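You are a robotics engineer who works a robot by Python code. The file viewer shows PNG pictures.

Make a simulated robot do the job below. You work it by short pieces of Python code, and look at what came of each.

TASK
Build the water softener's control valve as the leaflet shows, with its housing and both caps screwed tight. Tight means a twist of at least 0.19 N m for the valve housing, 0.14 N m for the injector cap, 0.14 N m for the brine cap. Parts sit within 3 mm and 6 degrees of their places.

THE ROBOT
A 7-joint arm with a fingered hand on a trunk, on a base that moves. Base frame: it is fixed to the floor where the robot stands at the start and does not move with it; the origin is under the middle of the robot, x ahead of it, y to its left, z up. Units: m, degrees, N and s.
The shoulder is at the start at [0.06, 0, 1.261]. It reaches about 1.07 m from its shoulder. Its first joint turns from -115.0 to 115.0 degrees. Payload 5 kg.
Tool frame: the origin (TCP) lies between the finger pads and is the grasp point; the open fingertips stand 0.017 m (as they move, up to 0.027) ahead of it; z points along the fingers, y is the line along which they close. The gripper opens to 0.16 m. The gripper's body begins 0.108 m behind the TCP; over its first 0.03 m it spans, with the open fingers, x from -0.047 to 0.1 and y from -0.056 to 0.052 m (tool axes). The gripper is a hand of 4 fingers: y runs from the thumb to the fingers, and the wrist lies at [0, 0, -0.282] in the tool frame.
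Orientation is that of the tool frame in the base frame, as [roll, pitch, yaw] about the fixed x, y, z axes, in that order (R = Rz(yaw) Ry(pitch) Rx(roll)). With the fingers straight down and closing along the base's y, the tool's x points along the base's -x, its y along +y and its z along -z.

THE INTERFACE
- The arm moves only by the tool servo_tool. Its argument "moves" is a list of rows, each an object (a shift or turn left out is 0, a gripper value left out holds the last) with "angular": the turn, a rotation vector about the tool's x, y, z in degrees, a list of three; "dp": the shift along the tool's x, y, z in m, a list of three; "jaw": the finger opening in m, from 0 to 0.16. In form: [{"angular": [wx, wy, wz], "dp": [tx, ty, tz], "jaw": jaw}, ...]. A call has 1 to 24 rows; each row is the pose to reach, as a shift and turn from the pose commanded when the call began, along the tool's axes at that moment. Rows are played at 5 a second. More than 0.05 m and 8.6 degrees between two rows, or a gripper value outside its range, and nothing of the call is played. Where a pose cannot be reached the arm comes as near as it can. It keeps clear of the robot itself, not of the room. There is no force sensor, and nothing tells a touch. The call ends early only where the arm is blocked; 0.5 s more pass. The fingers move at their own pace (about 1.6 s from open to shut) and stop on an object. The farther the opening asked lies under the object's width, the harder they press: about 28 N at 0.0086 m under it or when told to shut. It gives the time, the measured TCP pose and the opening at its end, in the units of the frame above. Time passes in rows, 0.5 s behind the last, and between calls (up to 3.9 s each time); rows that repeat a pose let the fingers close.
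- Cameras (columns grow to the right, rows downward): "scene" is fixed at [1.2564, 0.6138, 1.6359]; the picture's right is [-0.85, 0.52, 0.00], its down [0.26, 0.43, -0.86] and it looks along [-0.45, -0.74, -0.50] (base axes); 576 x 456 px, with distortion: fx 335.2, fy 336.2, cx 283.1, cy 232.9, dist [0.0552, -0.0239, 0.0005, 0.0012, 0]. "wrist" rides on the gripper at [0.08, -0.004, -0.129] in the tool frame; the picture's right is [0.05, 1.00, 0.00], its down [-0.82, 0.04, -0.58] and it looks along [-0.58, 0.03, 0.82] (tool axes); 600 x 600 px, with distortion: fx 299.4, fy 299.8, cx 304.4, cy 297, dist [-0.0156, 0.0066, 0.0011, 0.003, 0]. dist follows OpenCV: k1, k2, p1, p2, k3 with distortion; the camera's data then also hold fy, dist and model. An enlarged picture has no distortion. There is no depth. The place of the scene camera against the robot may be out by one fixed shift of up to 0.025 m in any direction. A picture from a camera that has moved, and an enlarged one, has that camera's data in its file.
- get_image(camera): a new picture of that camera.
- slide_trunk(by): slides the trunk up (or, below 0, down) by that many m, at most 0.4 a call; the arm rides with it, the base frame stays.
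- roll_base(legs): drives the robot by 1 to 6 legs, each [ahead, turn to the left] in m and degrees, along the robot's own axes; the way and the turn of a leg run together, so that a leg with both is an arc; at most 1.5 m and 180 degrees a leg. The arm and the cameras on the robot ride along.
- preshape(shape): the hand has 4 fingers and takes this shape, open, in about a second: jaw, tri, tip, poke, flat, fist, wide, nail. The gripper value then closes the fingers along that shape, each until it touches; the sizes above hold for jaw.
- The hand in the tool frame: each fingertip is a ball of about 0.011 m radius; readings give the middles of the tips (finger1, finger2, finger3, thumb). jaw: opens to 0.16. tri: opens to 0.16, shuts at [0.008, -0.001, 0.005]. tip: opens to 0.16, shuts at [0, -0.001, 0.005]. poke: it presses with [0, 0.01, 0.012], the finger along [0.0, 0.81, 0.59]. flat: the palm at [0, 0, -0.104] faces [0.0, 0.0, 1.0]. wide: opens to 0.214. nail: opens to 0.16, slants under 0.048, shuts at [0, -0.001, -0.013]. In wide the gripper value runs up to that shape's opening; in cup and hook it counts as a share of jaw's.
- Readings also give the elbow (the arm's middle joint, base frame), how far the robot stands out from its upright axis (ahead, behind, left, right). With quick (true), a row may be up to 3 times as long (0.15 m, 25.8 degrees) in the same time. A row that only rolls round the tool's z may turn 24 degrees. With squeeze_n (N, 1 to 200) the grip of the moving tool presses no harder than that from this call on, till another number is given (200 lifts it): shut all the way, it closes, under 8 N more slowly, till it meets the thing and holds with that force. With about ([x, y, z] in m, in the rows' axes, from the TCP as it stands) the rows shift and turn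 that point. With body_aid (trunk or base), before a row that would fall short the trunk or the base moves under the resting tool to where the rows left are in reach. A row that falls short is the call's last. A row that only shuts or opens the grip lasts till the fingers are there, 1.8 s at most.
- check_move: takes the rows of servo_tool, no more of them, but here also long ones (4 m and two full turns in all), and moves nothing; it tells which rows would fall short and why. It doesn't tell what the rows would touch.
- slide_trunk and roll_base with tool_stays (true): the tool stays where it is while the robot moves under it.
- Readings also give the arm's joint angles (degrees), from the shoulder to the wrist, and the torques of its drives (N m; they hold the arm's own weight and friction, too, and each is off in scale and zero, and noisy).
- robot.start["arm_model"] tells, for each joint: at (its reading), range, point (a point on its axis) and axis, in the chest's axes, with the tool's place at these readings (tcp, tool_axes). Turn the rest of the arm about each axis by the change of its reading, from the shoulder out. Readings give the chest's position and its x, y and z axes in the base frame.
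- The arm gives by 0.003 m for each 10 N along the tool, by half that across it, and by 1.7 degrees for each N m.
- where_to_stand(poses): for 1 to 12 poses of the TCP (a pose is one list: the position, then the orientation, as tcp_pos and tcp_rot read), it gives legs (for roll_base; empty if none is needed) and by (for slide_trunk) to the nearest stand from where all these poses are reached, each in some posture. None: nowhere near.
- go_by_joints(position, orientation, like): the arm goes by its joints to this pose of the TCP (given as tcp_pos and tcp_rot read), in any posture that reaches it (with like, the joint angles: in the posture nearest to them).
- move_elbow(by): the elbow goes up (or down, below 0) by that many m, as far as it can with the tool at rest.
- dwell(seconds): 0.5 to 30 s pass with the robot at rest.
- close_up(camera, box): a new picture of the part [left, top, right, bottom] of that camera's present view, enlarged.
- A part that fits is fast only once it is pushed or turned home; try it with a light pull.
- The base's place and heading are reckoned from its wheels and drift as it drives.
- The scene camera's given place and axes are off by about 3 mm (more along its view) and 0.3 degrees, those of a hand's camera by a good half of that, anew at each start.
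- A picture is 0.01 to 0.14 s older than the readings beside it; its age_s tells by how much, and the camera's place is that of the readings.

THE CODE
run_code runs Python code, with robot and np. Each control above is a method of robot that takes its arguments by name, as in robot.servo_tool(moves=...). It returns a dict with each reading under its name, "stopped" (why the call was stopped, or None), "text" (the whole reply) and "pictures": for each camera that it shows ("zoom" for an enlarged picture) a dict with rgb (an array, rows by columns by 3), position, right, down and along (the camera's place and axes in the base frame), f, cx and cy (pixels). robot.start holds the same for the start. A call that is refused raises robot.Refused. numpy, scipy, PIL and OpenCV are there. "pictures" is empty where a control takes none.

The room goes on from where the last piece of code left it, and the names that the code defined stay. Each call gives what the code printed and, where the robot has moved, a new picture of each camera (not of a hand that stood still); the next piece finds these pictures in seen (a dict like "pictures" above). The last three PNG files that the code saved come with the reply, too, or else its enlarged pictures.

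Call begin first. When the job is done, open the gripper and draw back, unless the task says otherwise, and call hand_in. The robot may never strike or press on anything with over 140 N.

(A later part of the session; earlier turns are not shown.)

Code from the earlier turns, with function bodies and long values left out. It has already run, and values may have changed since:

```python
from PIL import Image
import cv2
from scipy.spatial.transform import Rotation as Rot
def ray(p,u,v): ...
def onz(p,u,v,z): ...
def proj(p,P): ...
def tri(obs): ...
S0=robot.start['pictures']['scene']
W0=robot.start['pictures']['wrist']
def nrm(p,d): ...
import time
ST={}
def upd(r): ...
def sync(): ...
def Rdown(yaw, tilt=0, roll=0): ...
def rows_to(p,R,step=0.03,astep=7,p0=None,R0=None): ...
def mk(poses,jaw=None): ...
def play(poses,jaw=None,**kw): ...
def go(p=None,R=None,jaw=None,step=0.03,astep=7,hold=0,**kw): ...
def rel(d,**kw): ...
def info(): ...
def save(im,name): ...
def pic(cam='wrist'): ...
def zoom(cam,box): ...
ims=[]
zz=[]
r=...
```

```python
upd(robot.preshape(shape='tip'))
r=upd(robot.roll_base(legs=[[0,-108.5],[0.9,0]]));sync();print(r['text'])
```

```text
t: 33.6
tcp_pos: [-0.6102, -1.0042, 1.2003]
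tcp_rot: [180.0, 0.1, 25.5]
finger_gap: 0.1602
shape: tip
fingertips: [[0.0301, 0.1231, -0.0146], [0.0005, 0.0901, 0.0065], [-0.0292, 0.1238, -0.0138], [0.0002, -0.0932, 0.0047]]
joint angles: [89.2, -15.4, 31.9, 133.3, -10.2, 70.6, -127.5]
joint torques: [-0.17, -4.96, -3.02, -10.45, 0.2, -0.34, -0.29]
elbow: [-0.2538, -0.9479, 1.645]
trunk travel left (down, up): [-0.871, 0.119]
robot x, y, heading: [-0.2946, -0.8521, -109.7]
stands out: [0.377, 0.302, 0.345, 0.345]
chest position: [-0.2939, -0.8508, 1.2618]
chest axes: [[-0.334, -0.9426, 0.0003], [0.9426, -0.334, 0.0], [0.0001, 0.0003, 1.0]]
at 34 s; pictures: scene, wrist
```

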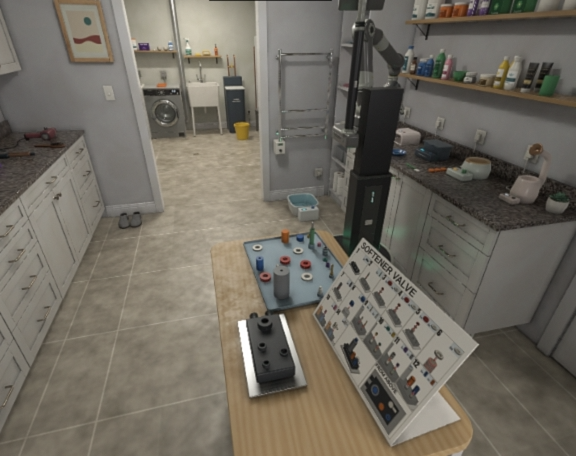

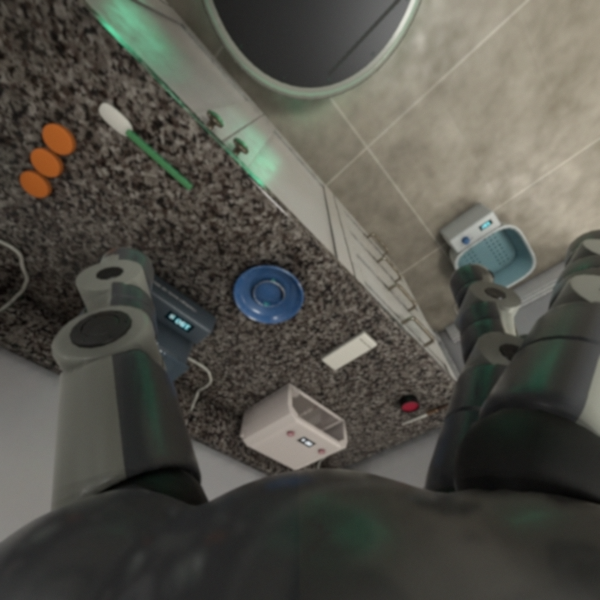

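```python
W=seen['wrist']
c0=np.array([-0.2946,-0.8521,0]);Rb=Rot.from_euler('z',-109.7,degrees=True)
for z in (0.25,0.32):
  print('z',z)
  for c in [(205,0),(215,35),(240,72),(275,93),(310,98),(350,87),(390,58),(412,25),(421,0)]:
    P=Rb.inv().apply(onz(W,*c,z)-c0);print(P.round(3),np.hypot(*P[:2]).round(3))
for c in [(85,0),(200,115),(330,250),(452,375)]:
    print('counter edge',Rb.inv().apply(onz(W,*c,0.9)-c0).round(3))
for c in [(170,10),(265,118),(328,185),(430,320)]:
    print('cab foot',Rb.inv().apply(onz(W,*c,0.1)-c0).round(3))
for c in [(360,145),(420,181),(496,227)]:
    print('counter edge scene',Rb.inv().apply(onz(S0,*c,0.9)-c0).round(3))
save(zoom('wrist',[130,0,430,300]),'a.png')
save(zoom('scene',[300,100,480,300]),'b.png')
```

```text
z 0.25
[-0.125 -0.261  0.25 ] 0.289
[-0.064 -0.296  0.25 ] 0.303
[ 0.037 -0.307  0.25 ] 0.309
[ 0.141 -0.267  0.25 ] 0.302
[ 0.221 -0.198  0.25 ] 0.296
[ 0.279 -0.092  0.25 ] 0.294
[0.3   0.033 0.25 ] 0.302
[0.28  0.115 0.25 ] 0.302
[0.252 0.157 0.25 ] 0.297
z 0.32
[-0.105 -0.256  0.32 ] 0.277
[-0.048 -0.289  0.32 ] 0.293
[ 0.047 -0.299  0.32 ] 0.303
[ 0.144 -0.262  0.32 ] 0.299
[ 0.218 -0.197  0.32 ] 0.294
[ 0.273 -0.098  0.32 ] 0.29
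[0.293 0.018 0.32 ] 0.293
[0.274 0.095 0.32 ] 0.29
[0.248 0.135 0.32 ] 0.282
counter edge [-0.02  -0.311  0.9  ]
counter edge [ 0.123 -0.306  0.9  ]
counter edge [ 0.373 -0.302  0.9  ]
counter edge [ 0.777 -0.294  0.9  ]
cab foot [-0.227 -0.366  0.1  ]
cab foot [ 0.163 -0.356  0.1  ]
cab foot [ 0.492 -0.336  0.1  ]
cab foot [ 1.393 -0.374  0.1  ]
counter edge scene [ 0.544 -0.159  0.9  ]
counter edge scene [-0.241 -0.199  0.9  ]
counter edge scene [-0.807 -0.221  0.9  ]
at 34 s; pictures: a.png, b.png
```

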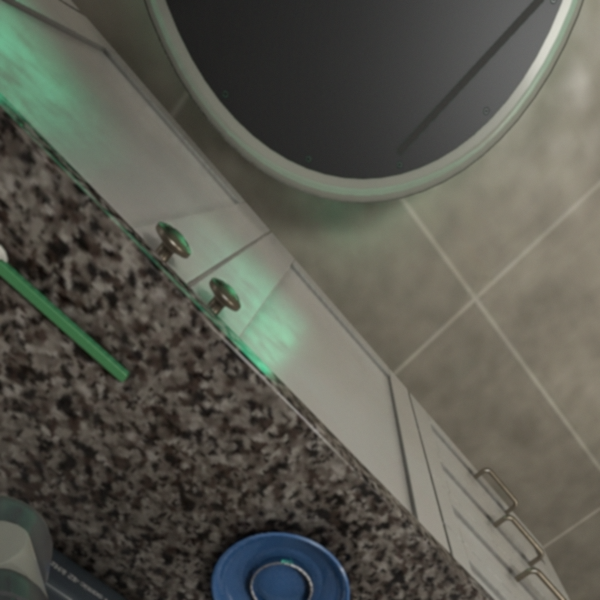

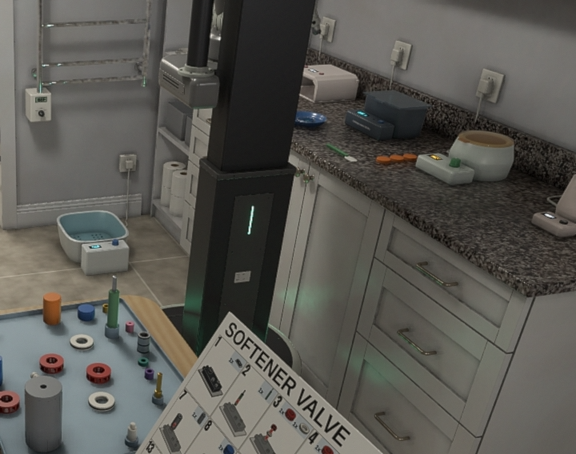

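```python
r=upd(robot.roll_base(legs=[[0.25,91],[1.3,0]]));sync();print(r['text'])
```

```text
t: 44.2
tcp_pos: [1.2579, -1.7787, 1.2002]
tcp_rot: [-179.9, 0.0, 116.9]
finger_gap: 0.1602
shape: tip
fingertips: [[0.0301, 0.1231, -0.0146], [0.0005, 0.0901, 0.0065], [-0.0292, 0.1238, -0.0138], [0.0002, -0.0932, 0.0047]]
joint angles: [89.1, -15.4, 31.9, 133.3, -10.2, 70.6, -127.3]
joint torques: [-0.01, -4.58, -2.88, -10.71, -0.09, -0.28, -0.21]
elbow: [1.1927, -1.4224, 1.6461]
trunk travel left (down, up): [-0.871, 0.119]
robot x, y, heading: [1.0963, -1.4643, -17.9]
stands out: [0.378, 0.302, 0.345, 0.345]
chest position: [1.0982, -1.4632, 1.2625]
chest axes: [[0.9504, -0.3111, -0.0008], [0.3111, 0.9504, 0.0], [0.0008, -0.0003, 1.0]]
cut short: leg 1
at 44 s; pictures: scene, wrist
```

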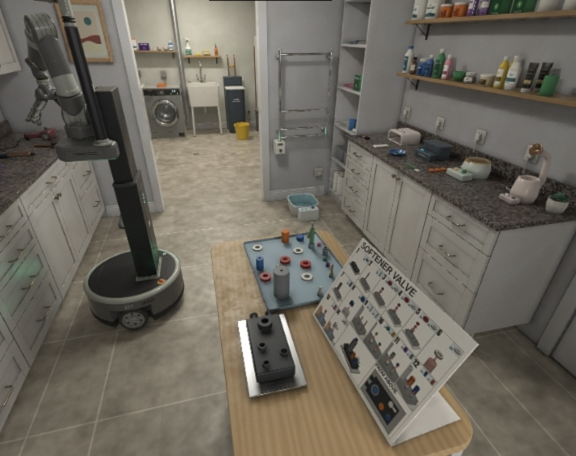

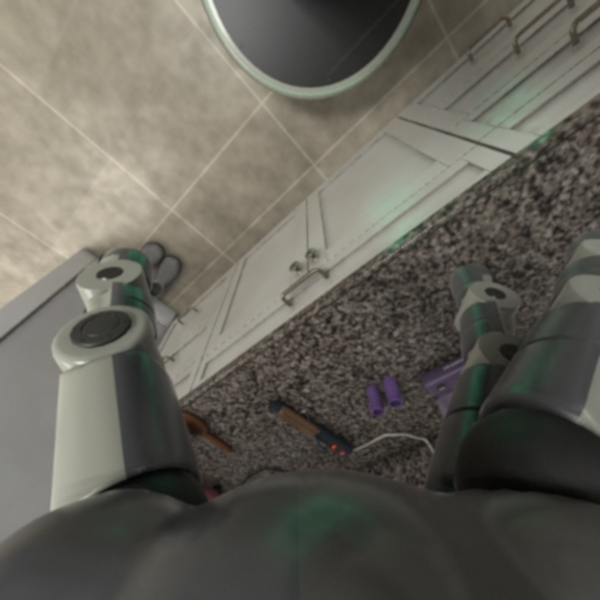

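```python
W=seen['wrist']
x,y,h=ST['r']['robot x, y, heading']
c0=np.array([x,y,0]);Rb=Rot.from_euler('z',h,degrees=True)
for c in [(180,405),(350,280),(600,95)]:
    print('counter edge',Rb.inv().apply(onz(W,*c,0.9)-c0).round(3))
for c in [(235,262),(328,183),(400,118),(520,0)]:
    print('cab foot',Rb.inv().apply(onz(W,*c,0.1)-c0).round(3))
print(proj(S0,[[x,y,0.25],ST['p']]))
save(zoom('scene',[60,220,220,345]),'a.png')
save(zoom('scene',[10,50,130,170]),'b.png')
```

```text
counter edge [ 0.45  -0.828  0.9  ]
counter edge [ 0.442 -0.317  0.9  ]
counter edge [0.433 0.059 0.9  ]
cab foot [ 0.471 -0.885  0.1  ]
cab foot [ 0.488 -0.339  0.1  ]
cab foot [ 0.487 -0.008  0.1  ]
cab foot [0.463 0.415 0.1  ]
[[143.7098025  271.76246268]
 [ 67.35529686 120.48316735]]
at 44 s; pictures: a.png, b.png
```

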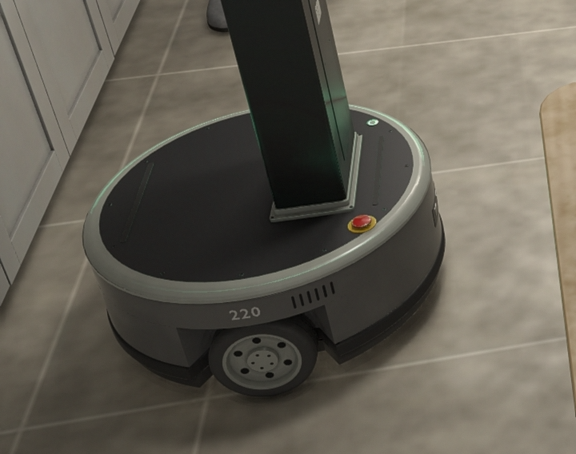

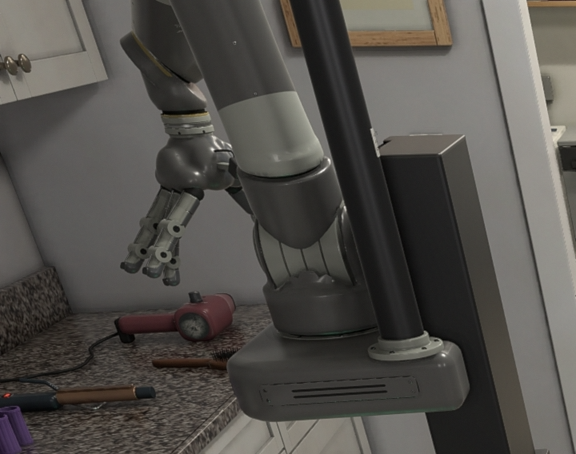

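```python
r=upd(robot.roll_base(legs=[[-0.1,0],[0,89],[0.55,0]]));sync();print(r['text'])
x,y,h=ST['r']['robot x, y, heading']
go(np.array([x,y,1.2])+Rot.from_euler('z',h,degrees=True).apply([0.33,0.0,0]),Rdown(h))
info()
```

```text
t: 51.7
tcp_pos: [1.4969, -0.7691, 1.1996]
tcp_rot: [-179.9, 0.0, -154.0]
finger_gap: 0.1602
shape: tip
fingertips: [[0.0301, 0.1231, -0.0146], [0.0005, 0.0901, 0.0065], [-0.0292, 0.1238, -0.0138], [0.0002, -0.0932, 0.0047]]
joint angles: [89.1, -15.3, 32.0, 133.3, -10.3, 70.6, -127.2]
joint torques: [0.17, -4.53, -3.22, -10.65, -0.02, -0.24, -0.24]
elbow: [1.1406, -0.8245, 1.6428]
trunk travel left (down, up): [-0.871, 0.119]
robot x, y, heading: [1.1821, -0.9244, 70.9]
stands out: [0.378, 0.302, 0.345, 0.345]
chest position: [1.1817, -0.9234, 1.2606]
chest axes: [[0.3264, 0.9452, -0.0009], [-0.9452, 0.3264, 0.0], [0.0003, 0.0008, 1.0]]
t: 53.9
tcp_pos: [1.4356, -0.7181, 1.2005]
tcp_rot: [-179.7, -0.4, -140.9]
finger_gap: 0.1602
shape: tip
fingertips: [[0.0301, 0.1231, -0.0146], [0.0005, 0.0901, 0.0065], [-0.0292, 0.1238, -0.0138], [0.0002, -0.0932, 0.0047]]
joint angles: [43.1, -17.7, 4.4, 137.5, -18.5, 71.1, -117.4]
joint torques: [-0.13, -4.83, -1.08, -11.0, 0.04, -0.29, -0.23]
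elbow: [1.1319, -0.9004, 1.6441]
out of reach, approached as far as the arm can: row 3 (row 3: joint 2 at its end (1 is at the shoulder); short by 0.011 m and 2.0 degrees)
joints allow a turn about the tool's z of: [290.0, -60.0]
trunk travel left (down, up): [-0.871, 0.119]
robot x, y, heading: [1.1797, -0.9233, 70.8]
stands out: [0.388, 0.302, 0.345, 0.345]
chest position: [1.181, -0.9252, 1.2628]
chest axes: [[0.3269, 0.9451, -0.0001], [-0.9451, 0.3269, -0.0001], [0.0, 0.0001, 1.0]]
Traceback (most recent call last):
  File "code13", line 4, in <module>
    go(np.array([x,y,1.2])+Rot.from_euler('z',h,degrees=True).apply([0.33,0.0,0]),Rdown(h))
    ~~^^^^^^^^^^^^^^^^^^^^^^^^^^^^^^^^^^^^^^^^^^^^^^^^^^^^^^^^^^^^^^^^^^^^^^^^^^^^^^^^^^^^^
  File "code7", line 44, in go
    return play(rows_to(p,R,step,astep)+[(p,R)]*hold,jaw,**kw)
  File "code7", line 39, in play
    print(r['text']);sync();raise RuntimeError('stopped')
                            ^^^^^^^^^^^^^^^^^^^^^^^^^^^^^
RuntimeError: stopped
at 54 s; pictures: scene, wrist
```

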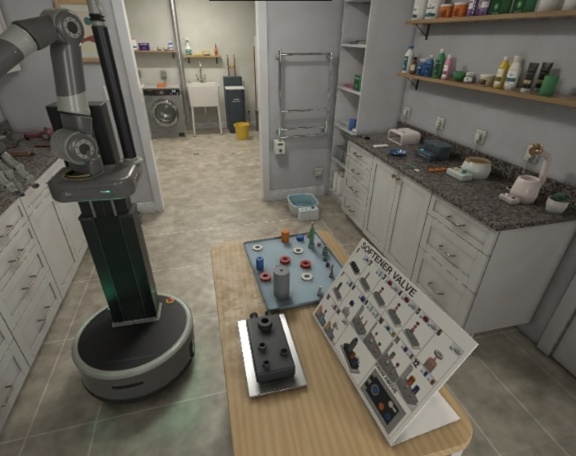

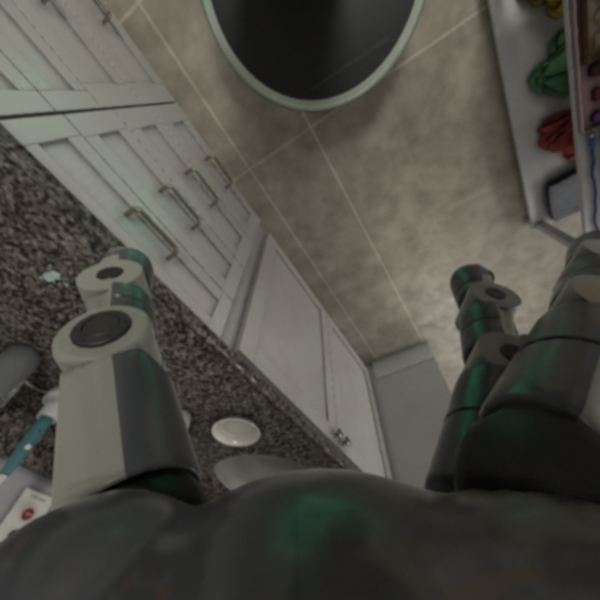

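```python
def rb():
    x,y,h=ST['r']['robot x, y, heading'];return np.array([x,y,0]),Rot.from_euler('z',h,degrees=True),h
c0,Rb,h=rb()
go(c0+Rb.apply([0.48,0.0,1.2]),Rdown(h))
go(c0+Rb.apply([0.48,0.15,1.2]),Rdown(h+70))
info()
```

```text
t 58.6 p [ 1.1966 -0.4257  1.1993] err mm [ 0.7 -5.  -0.7] rot err [0.31 0.39 0.4 ] gap 0.1602 q [13.6, 7.6, 35.5, 113.5, -24.3, 70.7, -155.7]
at 59 s; pictures: scene, wrist
```

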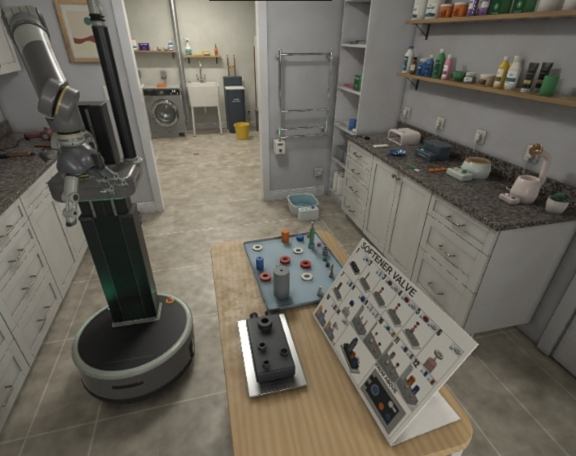

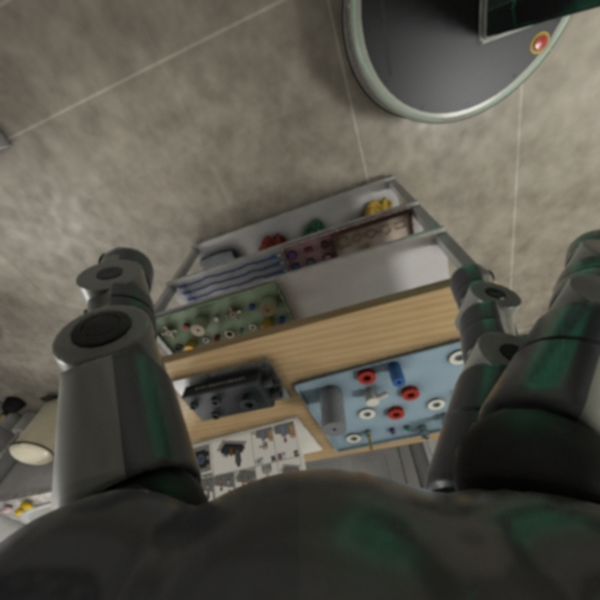

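```python
sync()
Wa=seen['wrist'];Za=zoom('wrist',[170,270,490,510]);save(Za,'a.png')
c0,Rb,h=rb()
go(c0+Rb.apply([0.55,0.45,1.2]),Rdown(h+80));info()
Wb=pic()
```

```text
t 61.3 p [ 0.9392 -0.253   1.2027] err mm [3.6 2.9 2.7] rot err [-0.27 -0.08 -0.3 ] gap 0.1602 q [-23.4, 43.9, 35.4, 63.1, -53.0, 96.0, -143.4]
at 61 s; pictures: scene, wrist, a.png
```

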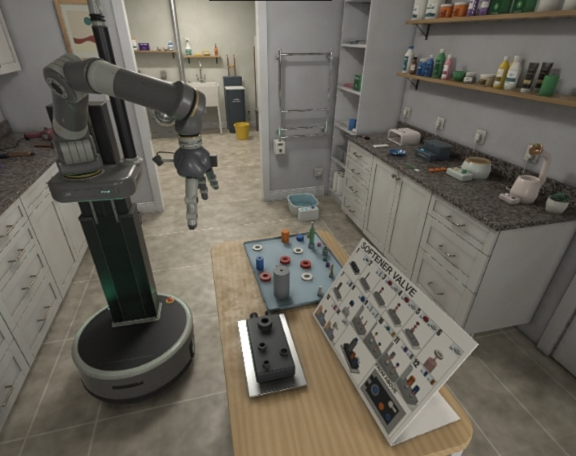

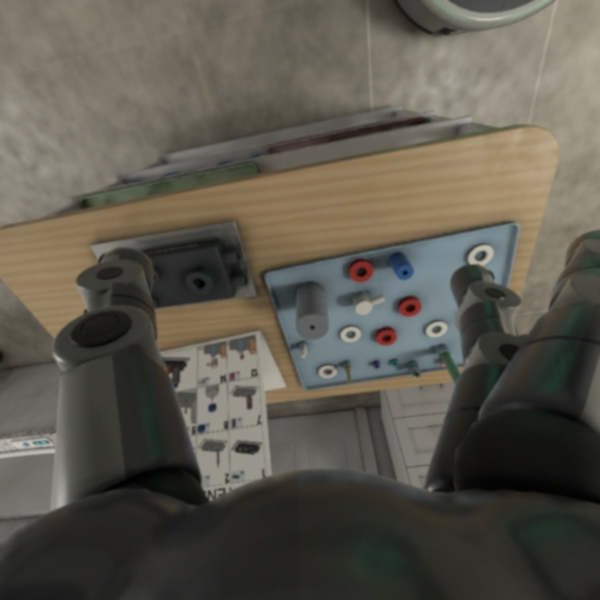

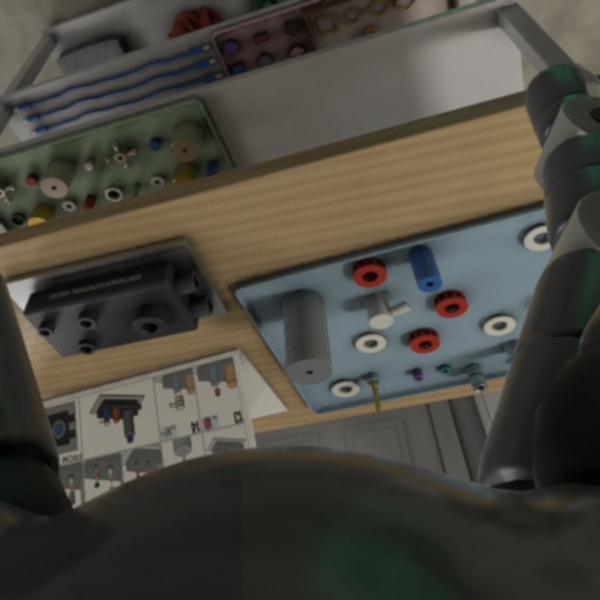

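```python
for n,a,b in [('washer',(371,343),(350,334)),('washer2',(499,325),(436,328.5)),('washer3',(345,388),(327,371)),('house',(310,372),(312.5,327)),('bore',(152,326),(199,284)),('red',(370,273),(361,271))]:
    P,e=tri([(Za,*a),(Wb,*b)]);print(n,P.round(4),np.round(e,4), Rb.inv().apply(P-c0).round(3))
for c in [(0,228),(260,176),(510,127),(556,160),(520,320)]:
    print('edge',Rb.inv().apply(onz(Wb,*c,0.86)-c0).round(3))
for c in [(165,158),(392,108)]:
    print('foot',Rb.inv().apply(onz(Wb,*c,0.15)-c0).round(3))
for c in [(198,245),(392,177)]:
    print('foot a',Rb.inv().apply(onz(Wa,*c,0.15)-c0).round(3))
print(tri([(Wa,392,177),(Wb,392,108)]),tri([(Wa,198,245),(Wb,165,158)]))
```

```text
washer [ 0.5883 -0.1856  0.8603] [0.0018 0.0018] [0.502 0.801 0.86 ]
washer2 [ 0.5227 -0.3501  0.8607] [0.0014 0.0014] [0.325 0.809 0.861]
washer3 [ 0.5062 -0.095   0.8604] [0.001 0.001] [0.561 0.908 0.86 ]
house [ 0.717  -0.1568  0.956 ] [0.0009 0.0009] [0.572 0.689 0.956]
bore [ 0.8508 -0.0138  0.9107] [0.002 0.002] [0.751 0.61  0.911]
red [ 0.7218 -0.2592  0.8603] [0.001 0.001] [0.477 0.651 0.86 ]
edge [1.074 0.487 0.86 ]
edge [0.624 0.466 0.86 ]
edge [0.269 0.447 0.86 ]
edge [0.191 0.5   0.86 ]
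edge [0.16  0.808 0.86 ]
foot [1.075 0.505 0.15 ]
foot [0.259 0.458 0.15 ]
foot a [1.059 0.478 0.15 ]
foot a [0.222 0.439 0.15 ]
(array([ 0.80727031, -0.56462389,  0.03897646]), [0.015622984649924813, 0.015622984649925113]) (array([1.05910063, 0.31023678, 0.02962631]), [0.003903088070200006, 0.003903088070199495])
at 61 s; pictures: none, as the robot has not moved
```

```python
sync()
go(c0+Rb.apply([0.5,0.0,1.2]),Rdown(h))
r=upd(robot.roll_base(legs=[[0.39,0],[0,92.5]]));sync();print(r['text'])
```

```text
t: 71.4
tcp_pos: [0.8209, -0.4374, 1.1979]
tcp_rot: [-179.8, 0.2, -14.0]
finger_gap: 0.1602
shape: tip
fingertips: [[0.0301, 0.1231, -0.0146], [0.0005, 0.0901, 0.0065], [-0.0292, 0.1238, -0.0138], [0.0002, -0.0932, 0.0047]]
joint angles: [18.0, 6.5, 19.4, 114.0, -22.1, 70.1, -106.7]
joint torques: [0.25, -14.55, -0.44, -10.7, 0.19, -0.3, -0.27]
elbow: [1.1726, -0.5104, 1.6445]
trunk travel left (down, up): [-0.871, 0.119]
robot x, y, heading: [1.3091, -0.5585, 166.0]
stands out: [0.557, 0.302, 0.345, 0.345]
chest position: [1.3091, -0.5583, 1.262]
chest axes: [[-0.9702, 0.2423, 0.0], [-0.2423, -0.9702, 0.0], [0.0, 0.0001, 1.0]]
at 71 s; pictures: scene, wrist
```

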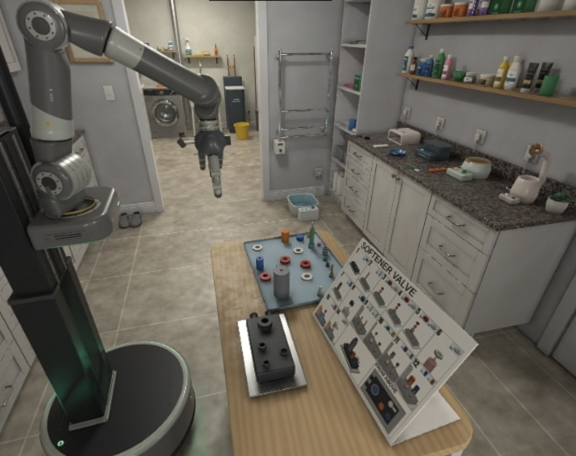

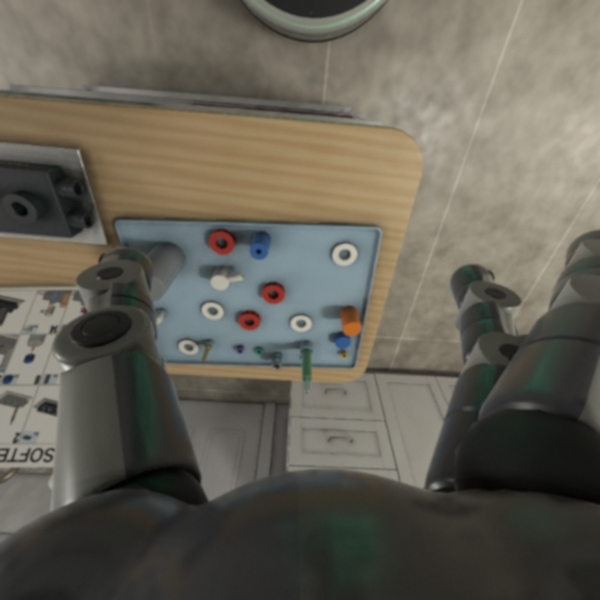

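```python
W=seen['wrist'];c0,Rb,h=rb()
L=lambda P: Rb.inv().apply(P-c0).round(3)
for c in [(0,94),(200,112),(390,127)]: print('edge',L(onz(W,*c,0.85)))
for c in [(95,87),(345,107)]: print('foot',L(onz(W,*c,0.03)),L(onz(W,*c,0.3)))
for n,c,z in [('yellow',(343,354),0.865),('washer3',(188,347),0.86),('bore',(20,208),0.91),('pink',(290,352),0.86),('washer',(344,254),0.86)]: print(n,L(onz(W,*c,z)))
print('base front',L(onz(W,313,42,0.08)),L(onz(W,313,25,0.28)))
```

```text
edge [ 0.447 -0.414  0.85 ]
edge [ 0.455 -0.148  0.85 ]
edge [0.461 0.115 0.85 ]
foot [ 0.458 -0.763  0.03 ] [ 0.45  -0.605  0.3  ]
foot [0.476 0.141 0.03 ] [0.464 0.111 0.3  ]
yellow [0.894 0.103 0.865]
washer3 [ 0.897 -0.236  0.86 ]
bore [ 0.581 -0.406  0.91 ]
pink [ 0.899 -0.013  0.86 ]
washer [0.655 0.075 0.86 ]
base front [0.303 0.01  0.08 ] [0.288 0.005 0.28 ]
at 71 s; pictures: none, as the robot has not moved
```

```python
r=upd(robot.roll_base(legs=[[0.118,0]]));sync();print(r['text'])
W=pic();c0,Rb,h=rb()
```

```text
t: 73.2
tcp_pos: [0.7091, -0.4101, 1.1967]
tcp_rot: [-179.8, 0.2, -14.0]
finger_gap: 0.1602
shape: tip
fingertips: [[0.0301, 0.1231, -0.0146], [0.0005, 0.0901, 0.0065], [-0.0292, 0.1238, -0.0138], [0.0002, -0.0932, 0.0047]]
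joint angles: [18.0, 6.5, 19.4, 114.0, -22.1, 70.1, -106.7]
joint torques: [0.01, -14.23, -0.39, -10.62, 0.07, -0.29, -0.23]
elbow: [1.0579, -0.4831, 1.6387]
trunk travel left (down, up): [-0.871, 0.119]
robot x, y, heading: [1.1975, -0.5276, 166.1]
stands out: [0.558, 0.302, 0.345, 0.345]
chest position: [1.1942, -0.5301, 1.2618]
chest axes: [[-0.9701, 0.2427, -0.0003], [-0.2427, -0.9701, -0.0001], [-0.0003, 0.0, 1.0]]
at 73 s; pictures: scene, wrist
```

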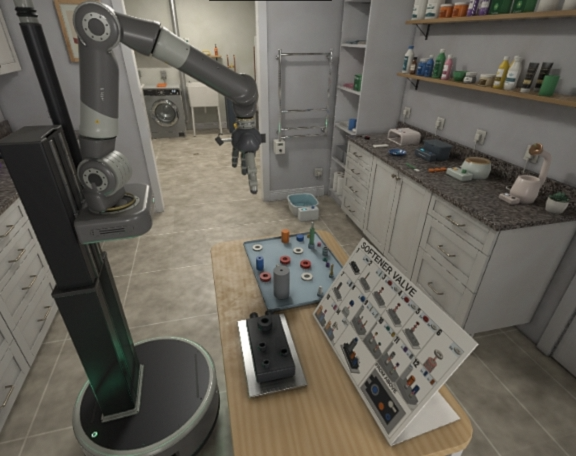

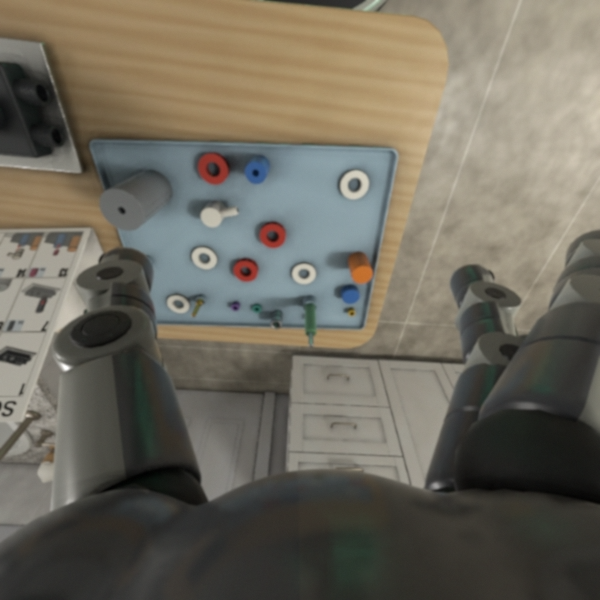

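```python
C0=np.array([1.196,-0.529,0.]);RB=Rot.from_euler('z',166.1,degrees=True)
def upd(r):
    if 'tcp_pos' in r:
        ST['p']=RB.inv().apply(np.array(r['tcp_pos'],float)-C0);ST['R']=RB.inv()*Rot.from_euler('xyz',r['tcp_rot'],degrees=True);ST['r']=r
    if r.get('stopped'): print('STOPPED:',r['stopped'])
    return r
upd(ST['r']);sync()
def loc(p,cam):
    p=dict(p);p['cam']=cam
    if cam=='wrist':
        p['position']=RB.inv().apply(np.array(p['position'])-C0)
        for k in ('right','down','along'):p[k]=RB.inv().apply(np.array(p[k]))
    p['mp']=ST['p'].copy();p['mR']=ST['R'];p['cp']=ST['cp'].copy();p['cR']=ST['cR'];p['q']=list(ST['r']['joint angles'])
    return p
def pic(cam='wrist'): return loc(robot.get_image(camera=cam)['pictures'][cam],cam)
def zoom(cam,box): return loc(robot.close_up(camera=cam,box=[int(round(b)) for b in box])['pictures']['zoom'],cam)
def mosaic(n=2,box=(60,20,540,500)):
    # undistorted high-resolution picture out of n x n enlargements
    l,t,r_,b=box;w=(r_-l)/n;hh=(b-t)/n;zs=[]
    for j in range(n):
        for i in range(n):
            zs.append(zoom('wrist',[max(0,l+i*w-6),max(0,t+j*hh-6),min(600,l+(i+1)*w+6),min(600,t+(j+1)*hh+6)]))
    f=np.mean([z['f'] for z in zs]);s=f/299.4
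    Wd=int((r_-l)*s);Hd=int((b-t)*s);cx=(304.4-l)*s;cy=(297-t)*s
    out=np.zeros((Hd,Wd,3),np.uint8)
    for z in zs:
        k=z['f']/f;A=np.array([[k,0,z['cx']-k*cx],[0,k,z['cy']-k*cy]])
        im=cv2.warpAffine(z['rgb'],A,(Wd,Hd),flags=cv2.INTER_CUBIC|cv2.WARP_INVERSE_MAP)
        m=np.zeros(z['rgb'].shape[:2],np.uint8);m[3:-3,3:-3]=1
        m=cv2.warpAffine(m,A,(Wd,Hd),flags=cv2.INTER_NEAREST|cv2.WARP_INVERSE_MAP)
        out[m>0]=im[m>0]
    p=dict(zs[0]);p.update(rgb=out,f=f,cx=cx,cy=cy);return p
print(ST['p'],ST['R'].as_euler('xyz',degrees=True))
CAL=[]
t0=time.time()
for p,yaw,tl in [((0.55,0,1.1),0,0),((0.66,0.03,1.1),0,0),((0.62,-0.15,1.1),0,0),((0.47,-0.3,1.1),0,0)]:
    go(p,Rdown(yaw,tl),hold=2);info()
    CAL.append(mosaic())
print(time.time()-t0)
save(CAL[1],'a.png');save(CAL[2],'b.png');save(CAL[3],'c.png')
```

```text
[0.50120497 0.00154884 1.1967    ] [-179.8    0.2  179.9]
t 75.2 p [ 5.48664674e-01 -4.07286245e-04  1.10080000e+00] err mm [-1.3 -0.4  0.8] rot err [-0.2 -0.2 -0.1] gap 0.1602 q [15.5, 20.5, 18.1, 112.0, -23.7, 56.8, -97.9]
t 76.7 p [0.65872774 0.03023012 1.1032    ] err mm [-1.3  0.2  3.2] rot err [-0.2 -0.1 -0.1] gap 0.1602 q [9.1, 34.4, 16.8, 89.4, -30.0, 67.9, -97.6]
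t 78.6 p [ 0.62022073 -0.15010108  1.0988    ] err mm [ 0.2 -0.1 -1.2] rot err [-0.1 -0.2 -0.1] gap 0.1602 q [26.2, 31.9, 15.0, 93.6, -27.3, 65.0, -115.8]
t 81.0 p [ 0.47131432 -0.29851876  1.0993    ] err mm [ 1.3  1.5 -0.7] rot err [-0.1  0.1  0. ] gap 0.1602 q [46.5, 22.6, 12.4, 107.9, -22.0, 58.7, -136.8]
19.416752099990845
at 81 s; pictures: scene, wrist, a.png, b.png, c.png
```

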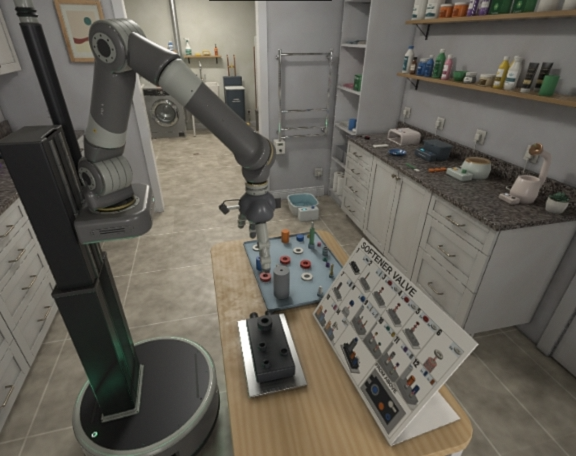

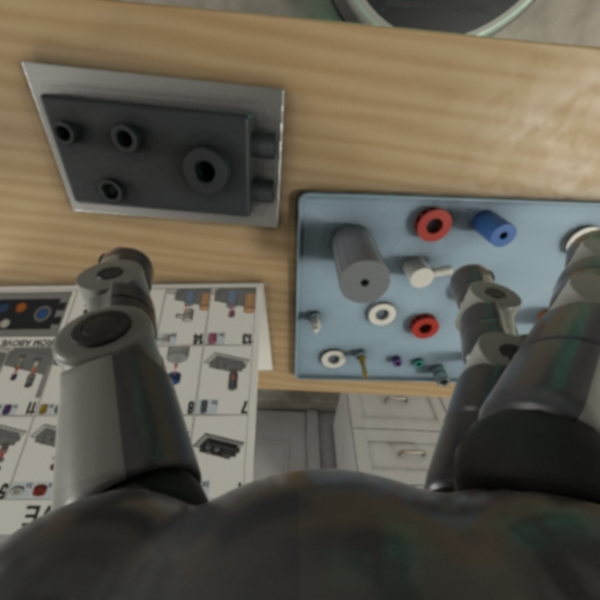

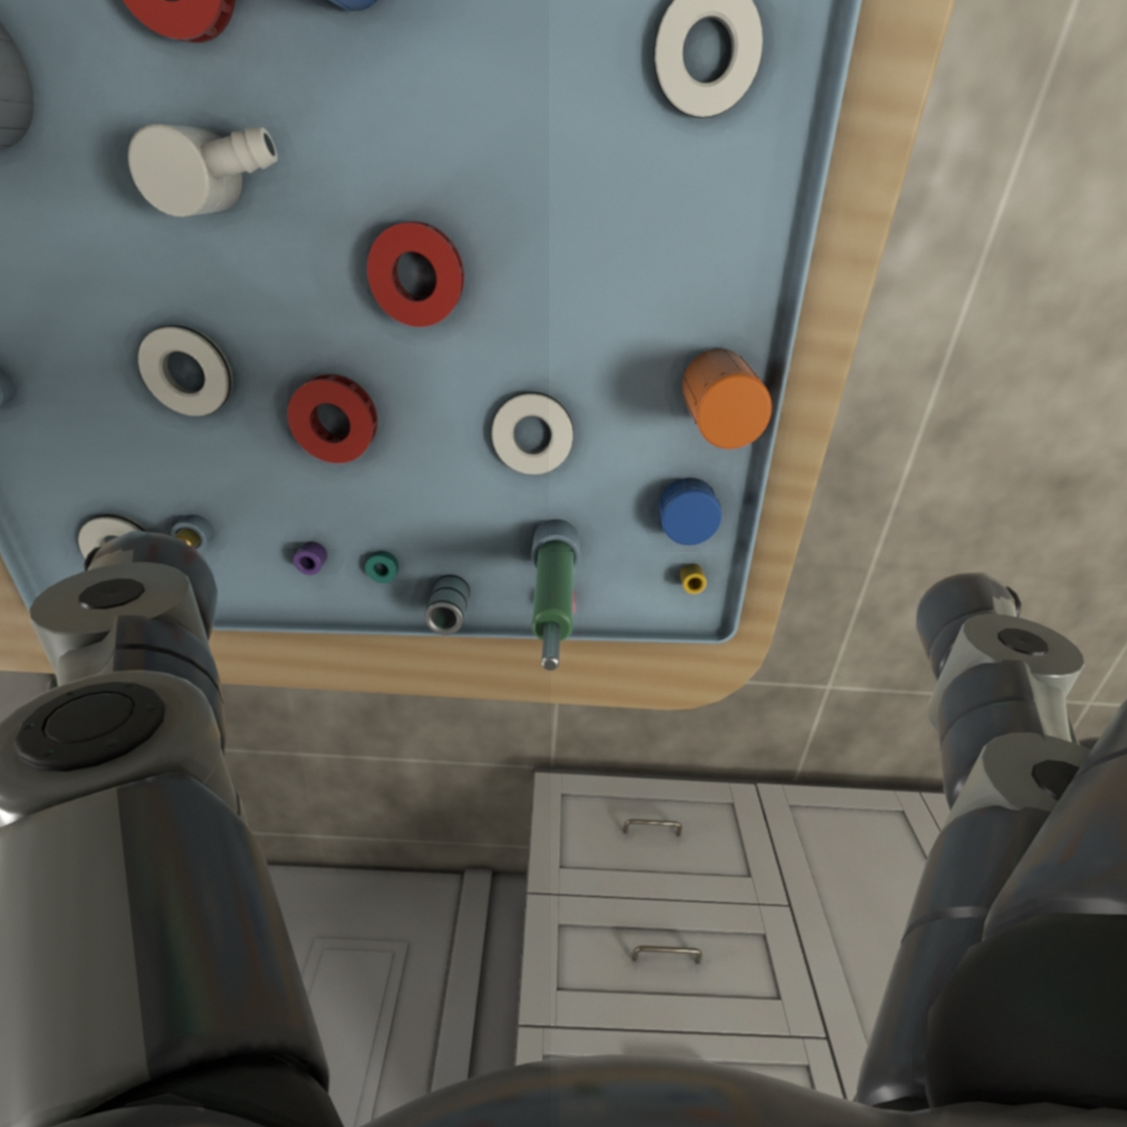

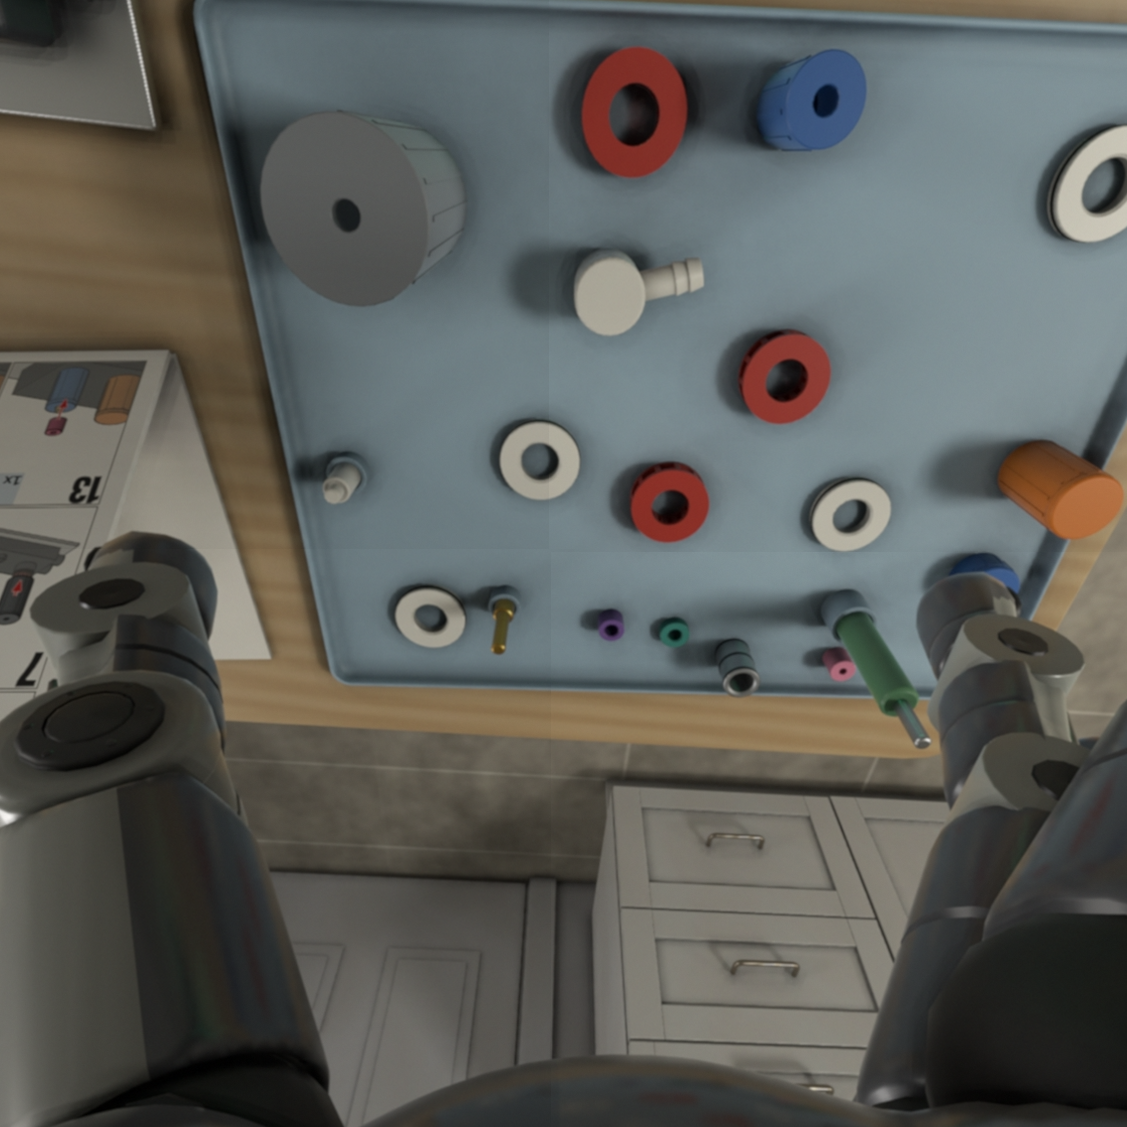

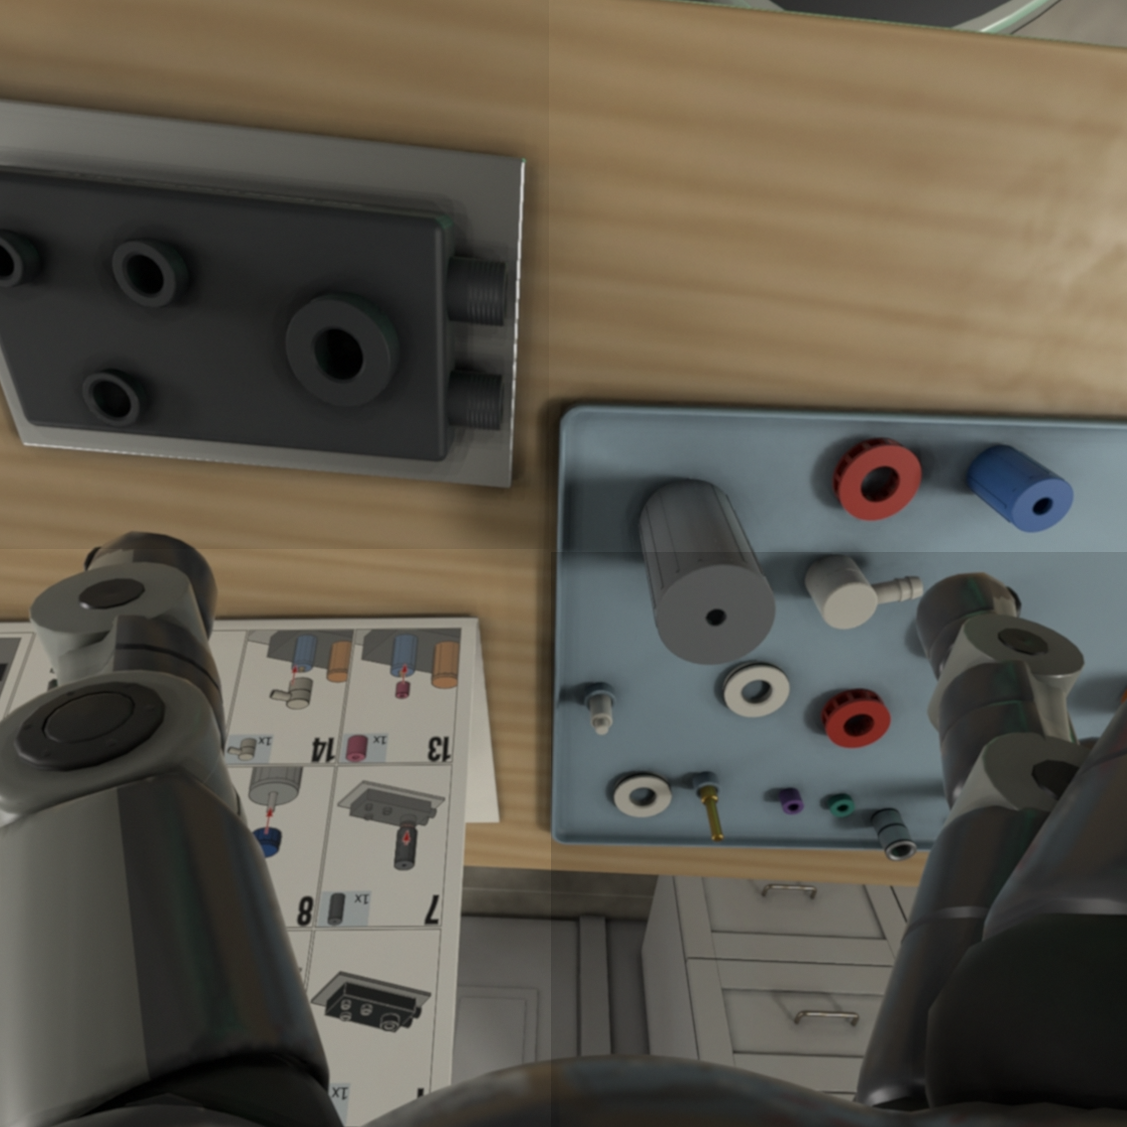

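```python
for p,yaw,tl in [((0.47,-0.42,1.04),0,0),((0.5,-0.15,1.06),0,0),((0.58,-0.08,1.04),0,0),((0.6,-0.12,1.06),45,0),((0.64,-0.06,1.06),-45,0),((0.64,-0.02,1.06),-90,0),((0.66,-0.08,1.06),-135,0),((0.66,-0.08,1.08),-180,0),((0.6,-0.08,1.08),-90,0),((0.62,-0.08,1.1),0,-15),((0.56,-0.08,1.06),0,15),((0.55,0,1.1),0,0)]:
    go(p,Rdown(yaw,tl),hold=2);info()
    CAL.append(mosaic())
save(np.vstack([np.hstack([cv2.resize(c['rgb'],(375,375),interpolation=cv2.INTER_AREA) for c in CAL[i:i+4]]) for i in range(0,16,4)]),'a.png')
save(CAL[4],'b.png')
```

```text
t 82.6 p [ 0.47051865 -0.41893615  1.0398    ] err mm [ 0.5  1.1 -0.2] rot err [-0.1  0.2 -0.1] gap 0.1602 q [52.8, 37.4, 9.8, 93.7, -23.4, 58.1, -145.4]
t 85.2 p [ 0.49781387 -0.14959172  1.0594    ] err mm [-2.2  0.4 -0.6] rot err [-0.2  0.1 -0.1] gap 0.1602 q [32.0, 21.5, 15.0, 117.8, -21.1, 48.7, -114.5]
t 86.5 p [ 0.58222991 -0.08275542  1.0413    ] err mm [ 2.2 -2.8  1.3] rot err [-0.1  0.2 -0.1] gap 0.1602 q [21.3, 30.9, 15.2, 105.8, -24.9, 52.4, -104.1]
t 88.6 p [ 0.60004012 -0.12017261  1.0603    ] err mm [ 0.  -0.2  0.3] rot err [-0.14  0.14 -0.1 ] gap 0.1602 q [31.4, 33.2, 24.5, 100.3, -33.1, 58.8, -150.0]
t 91.6 p [ 0.63888838 -0.0615227   1.0611    ] err mm [-1.1 -1.5  1.1] rot err [ 0.    0.28 -0.1 ] gap 0.1602 q [10.4, 34.7, 5.9, 94.1, -20.6, 60.4, -64.1]
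t 93.7 p [ 0.63889229 -0.01907885  1.0611    ] err mm [-1.1  0.9  1.1] rot err [0.1 0.1 0. ] gap 0.1602 q [-0.6, 34.2, -3.6, 95.1, -13.2, 59.5, -20.2]
t 95.6 p [ 0.66181641 -0.07840924  1.061     ] err mm [1.8 1.6 1. ] rot err [ 0.28 -0.   -0.2 ] gap 0.1602 q [-2.5, 38.3, -14.3, 89.0, -5.9, 63.2, 12.5]
t 97.5 p [ 0.66006422 -0.08090319  1.0805    ] err mm [ 0.1 -0.9  0.5] rot err [ 0.3 -0.3  0.1] gap 0.1602 q [-10.1, 38.3, -25.5, 88.8, 0.6, 66.8, 50.6]
t 100.6 p [ 0.60154031 -0.08086105  1.0815    ] err mm [ 1.5 -0.9  1.5] rot err [-0.2 -0.2 -0.1] gap 0.1602 q [4.3, 28.4, -5.2, 101.4, -12.5, 58.6, -26.7]
t 103.7 p [ 0.62055753 -0.07986336  1.1013    ] err mm [0.6 0.1 1.3] rot err [-0.1  -0.2   0.13] gap 0.1602 q [15.3, 40.1, 12.4, 80.4, -36.2, 89.8, -117.9]
t 105.2 p [ 0.56261801 -0.07885246  1.0609    ] err mm [2.6 1.1 0.9] rot err [-0.  -0.3 -0.1] gap 0.1602 q [26.4, 19.1, 17.6, 123.4, -14.1, 27.0, -101.0]
t 106.5 p [ 0.55079731 -0.00111571  1.1008    ] err mm [ 0.8 -1.1  0.8] rot err [-0.  -0.2 -0.1] gap 0.1602 q [15.3, 20.6, 17.9, 111.5, -23.5, 57.1, -98.4]
at 107 s; pictures: scene, wrist, a.png, b.png
```

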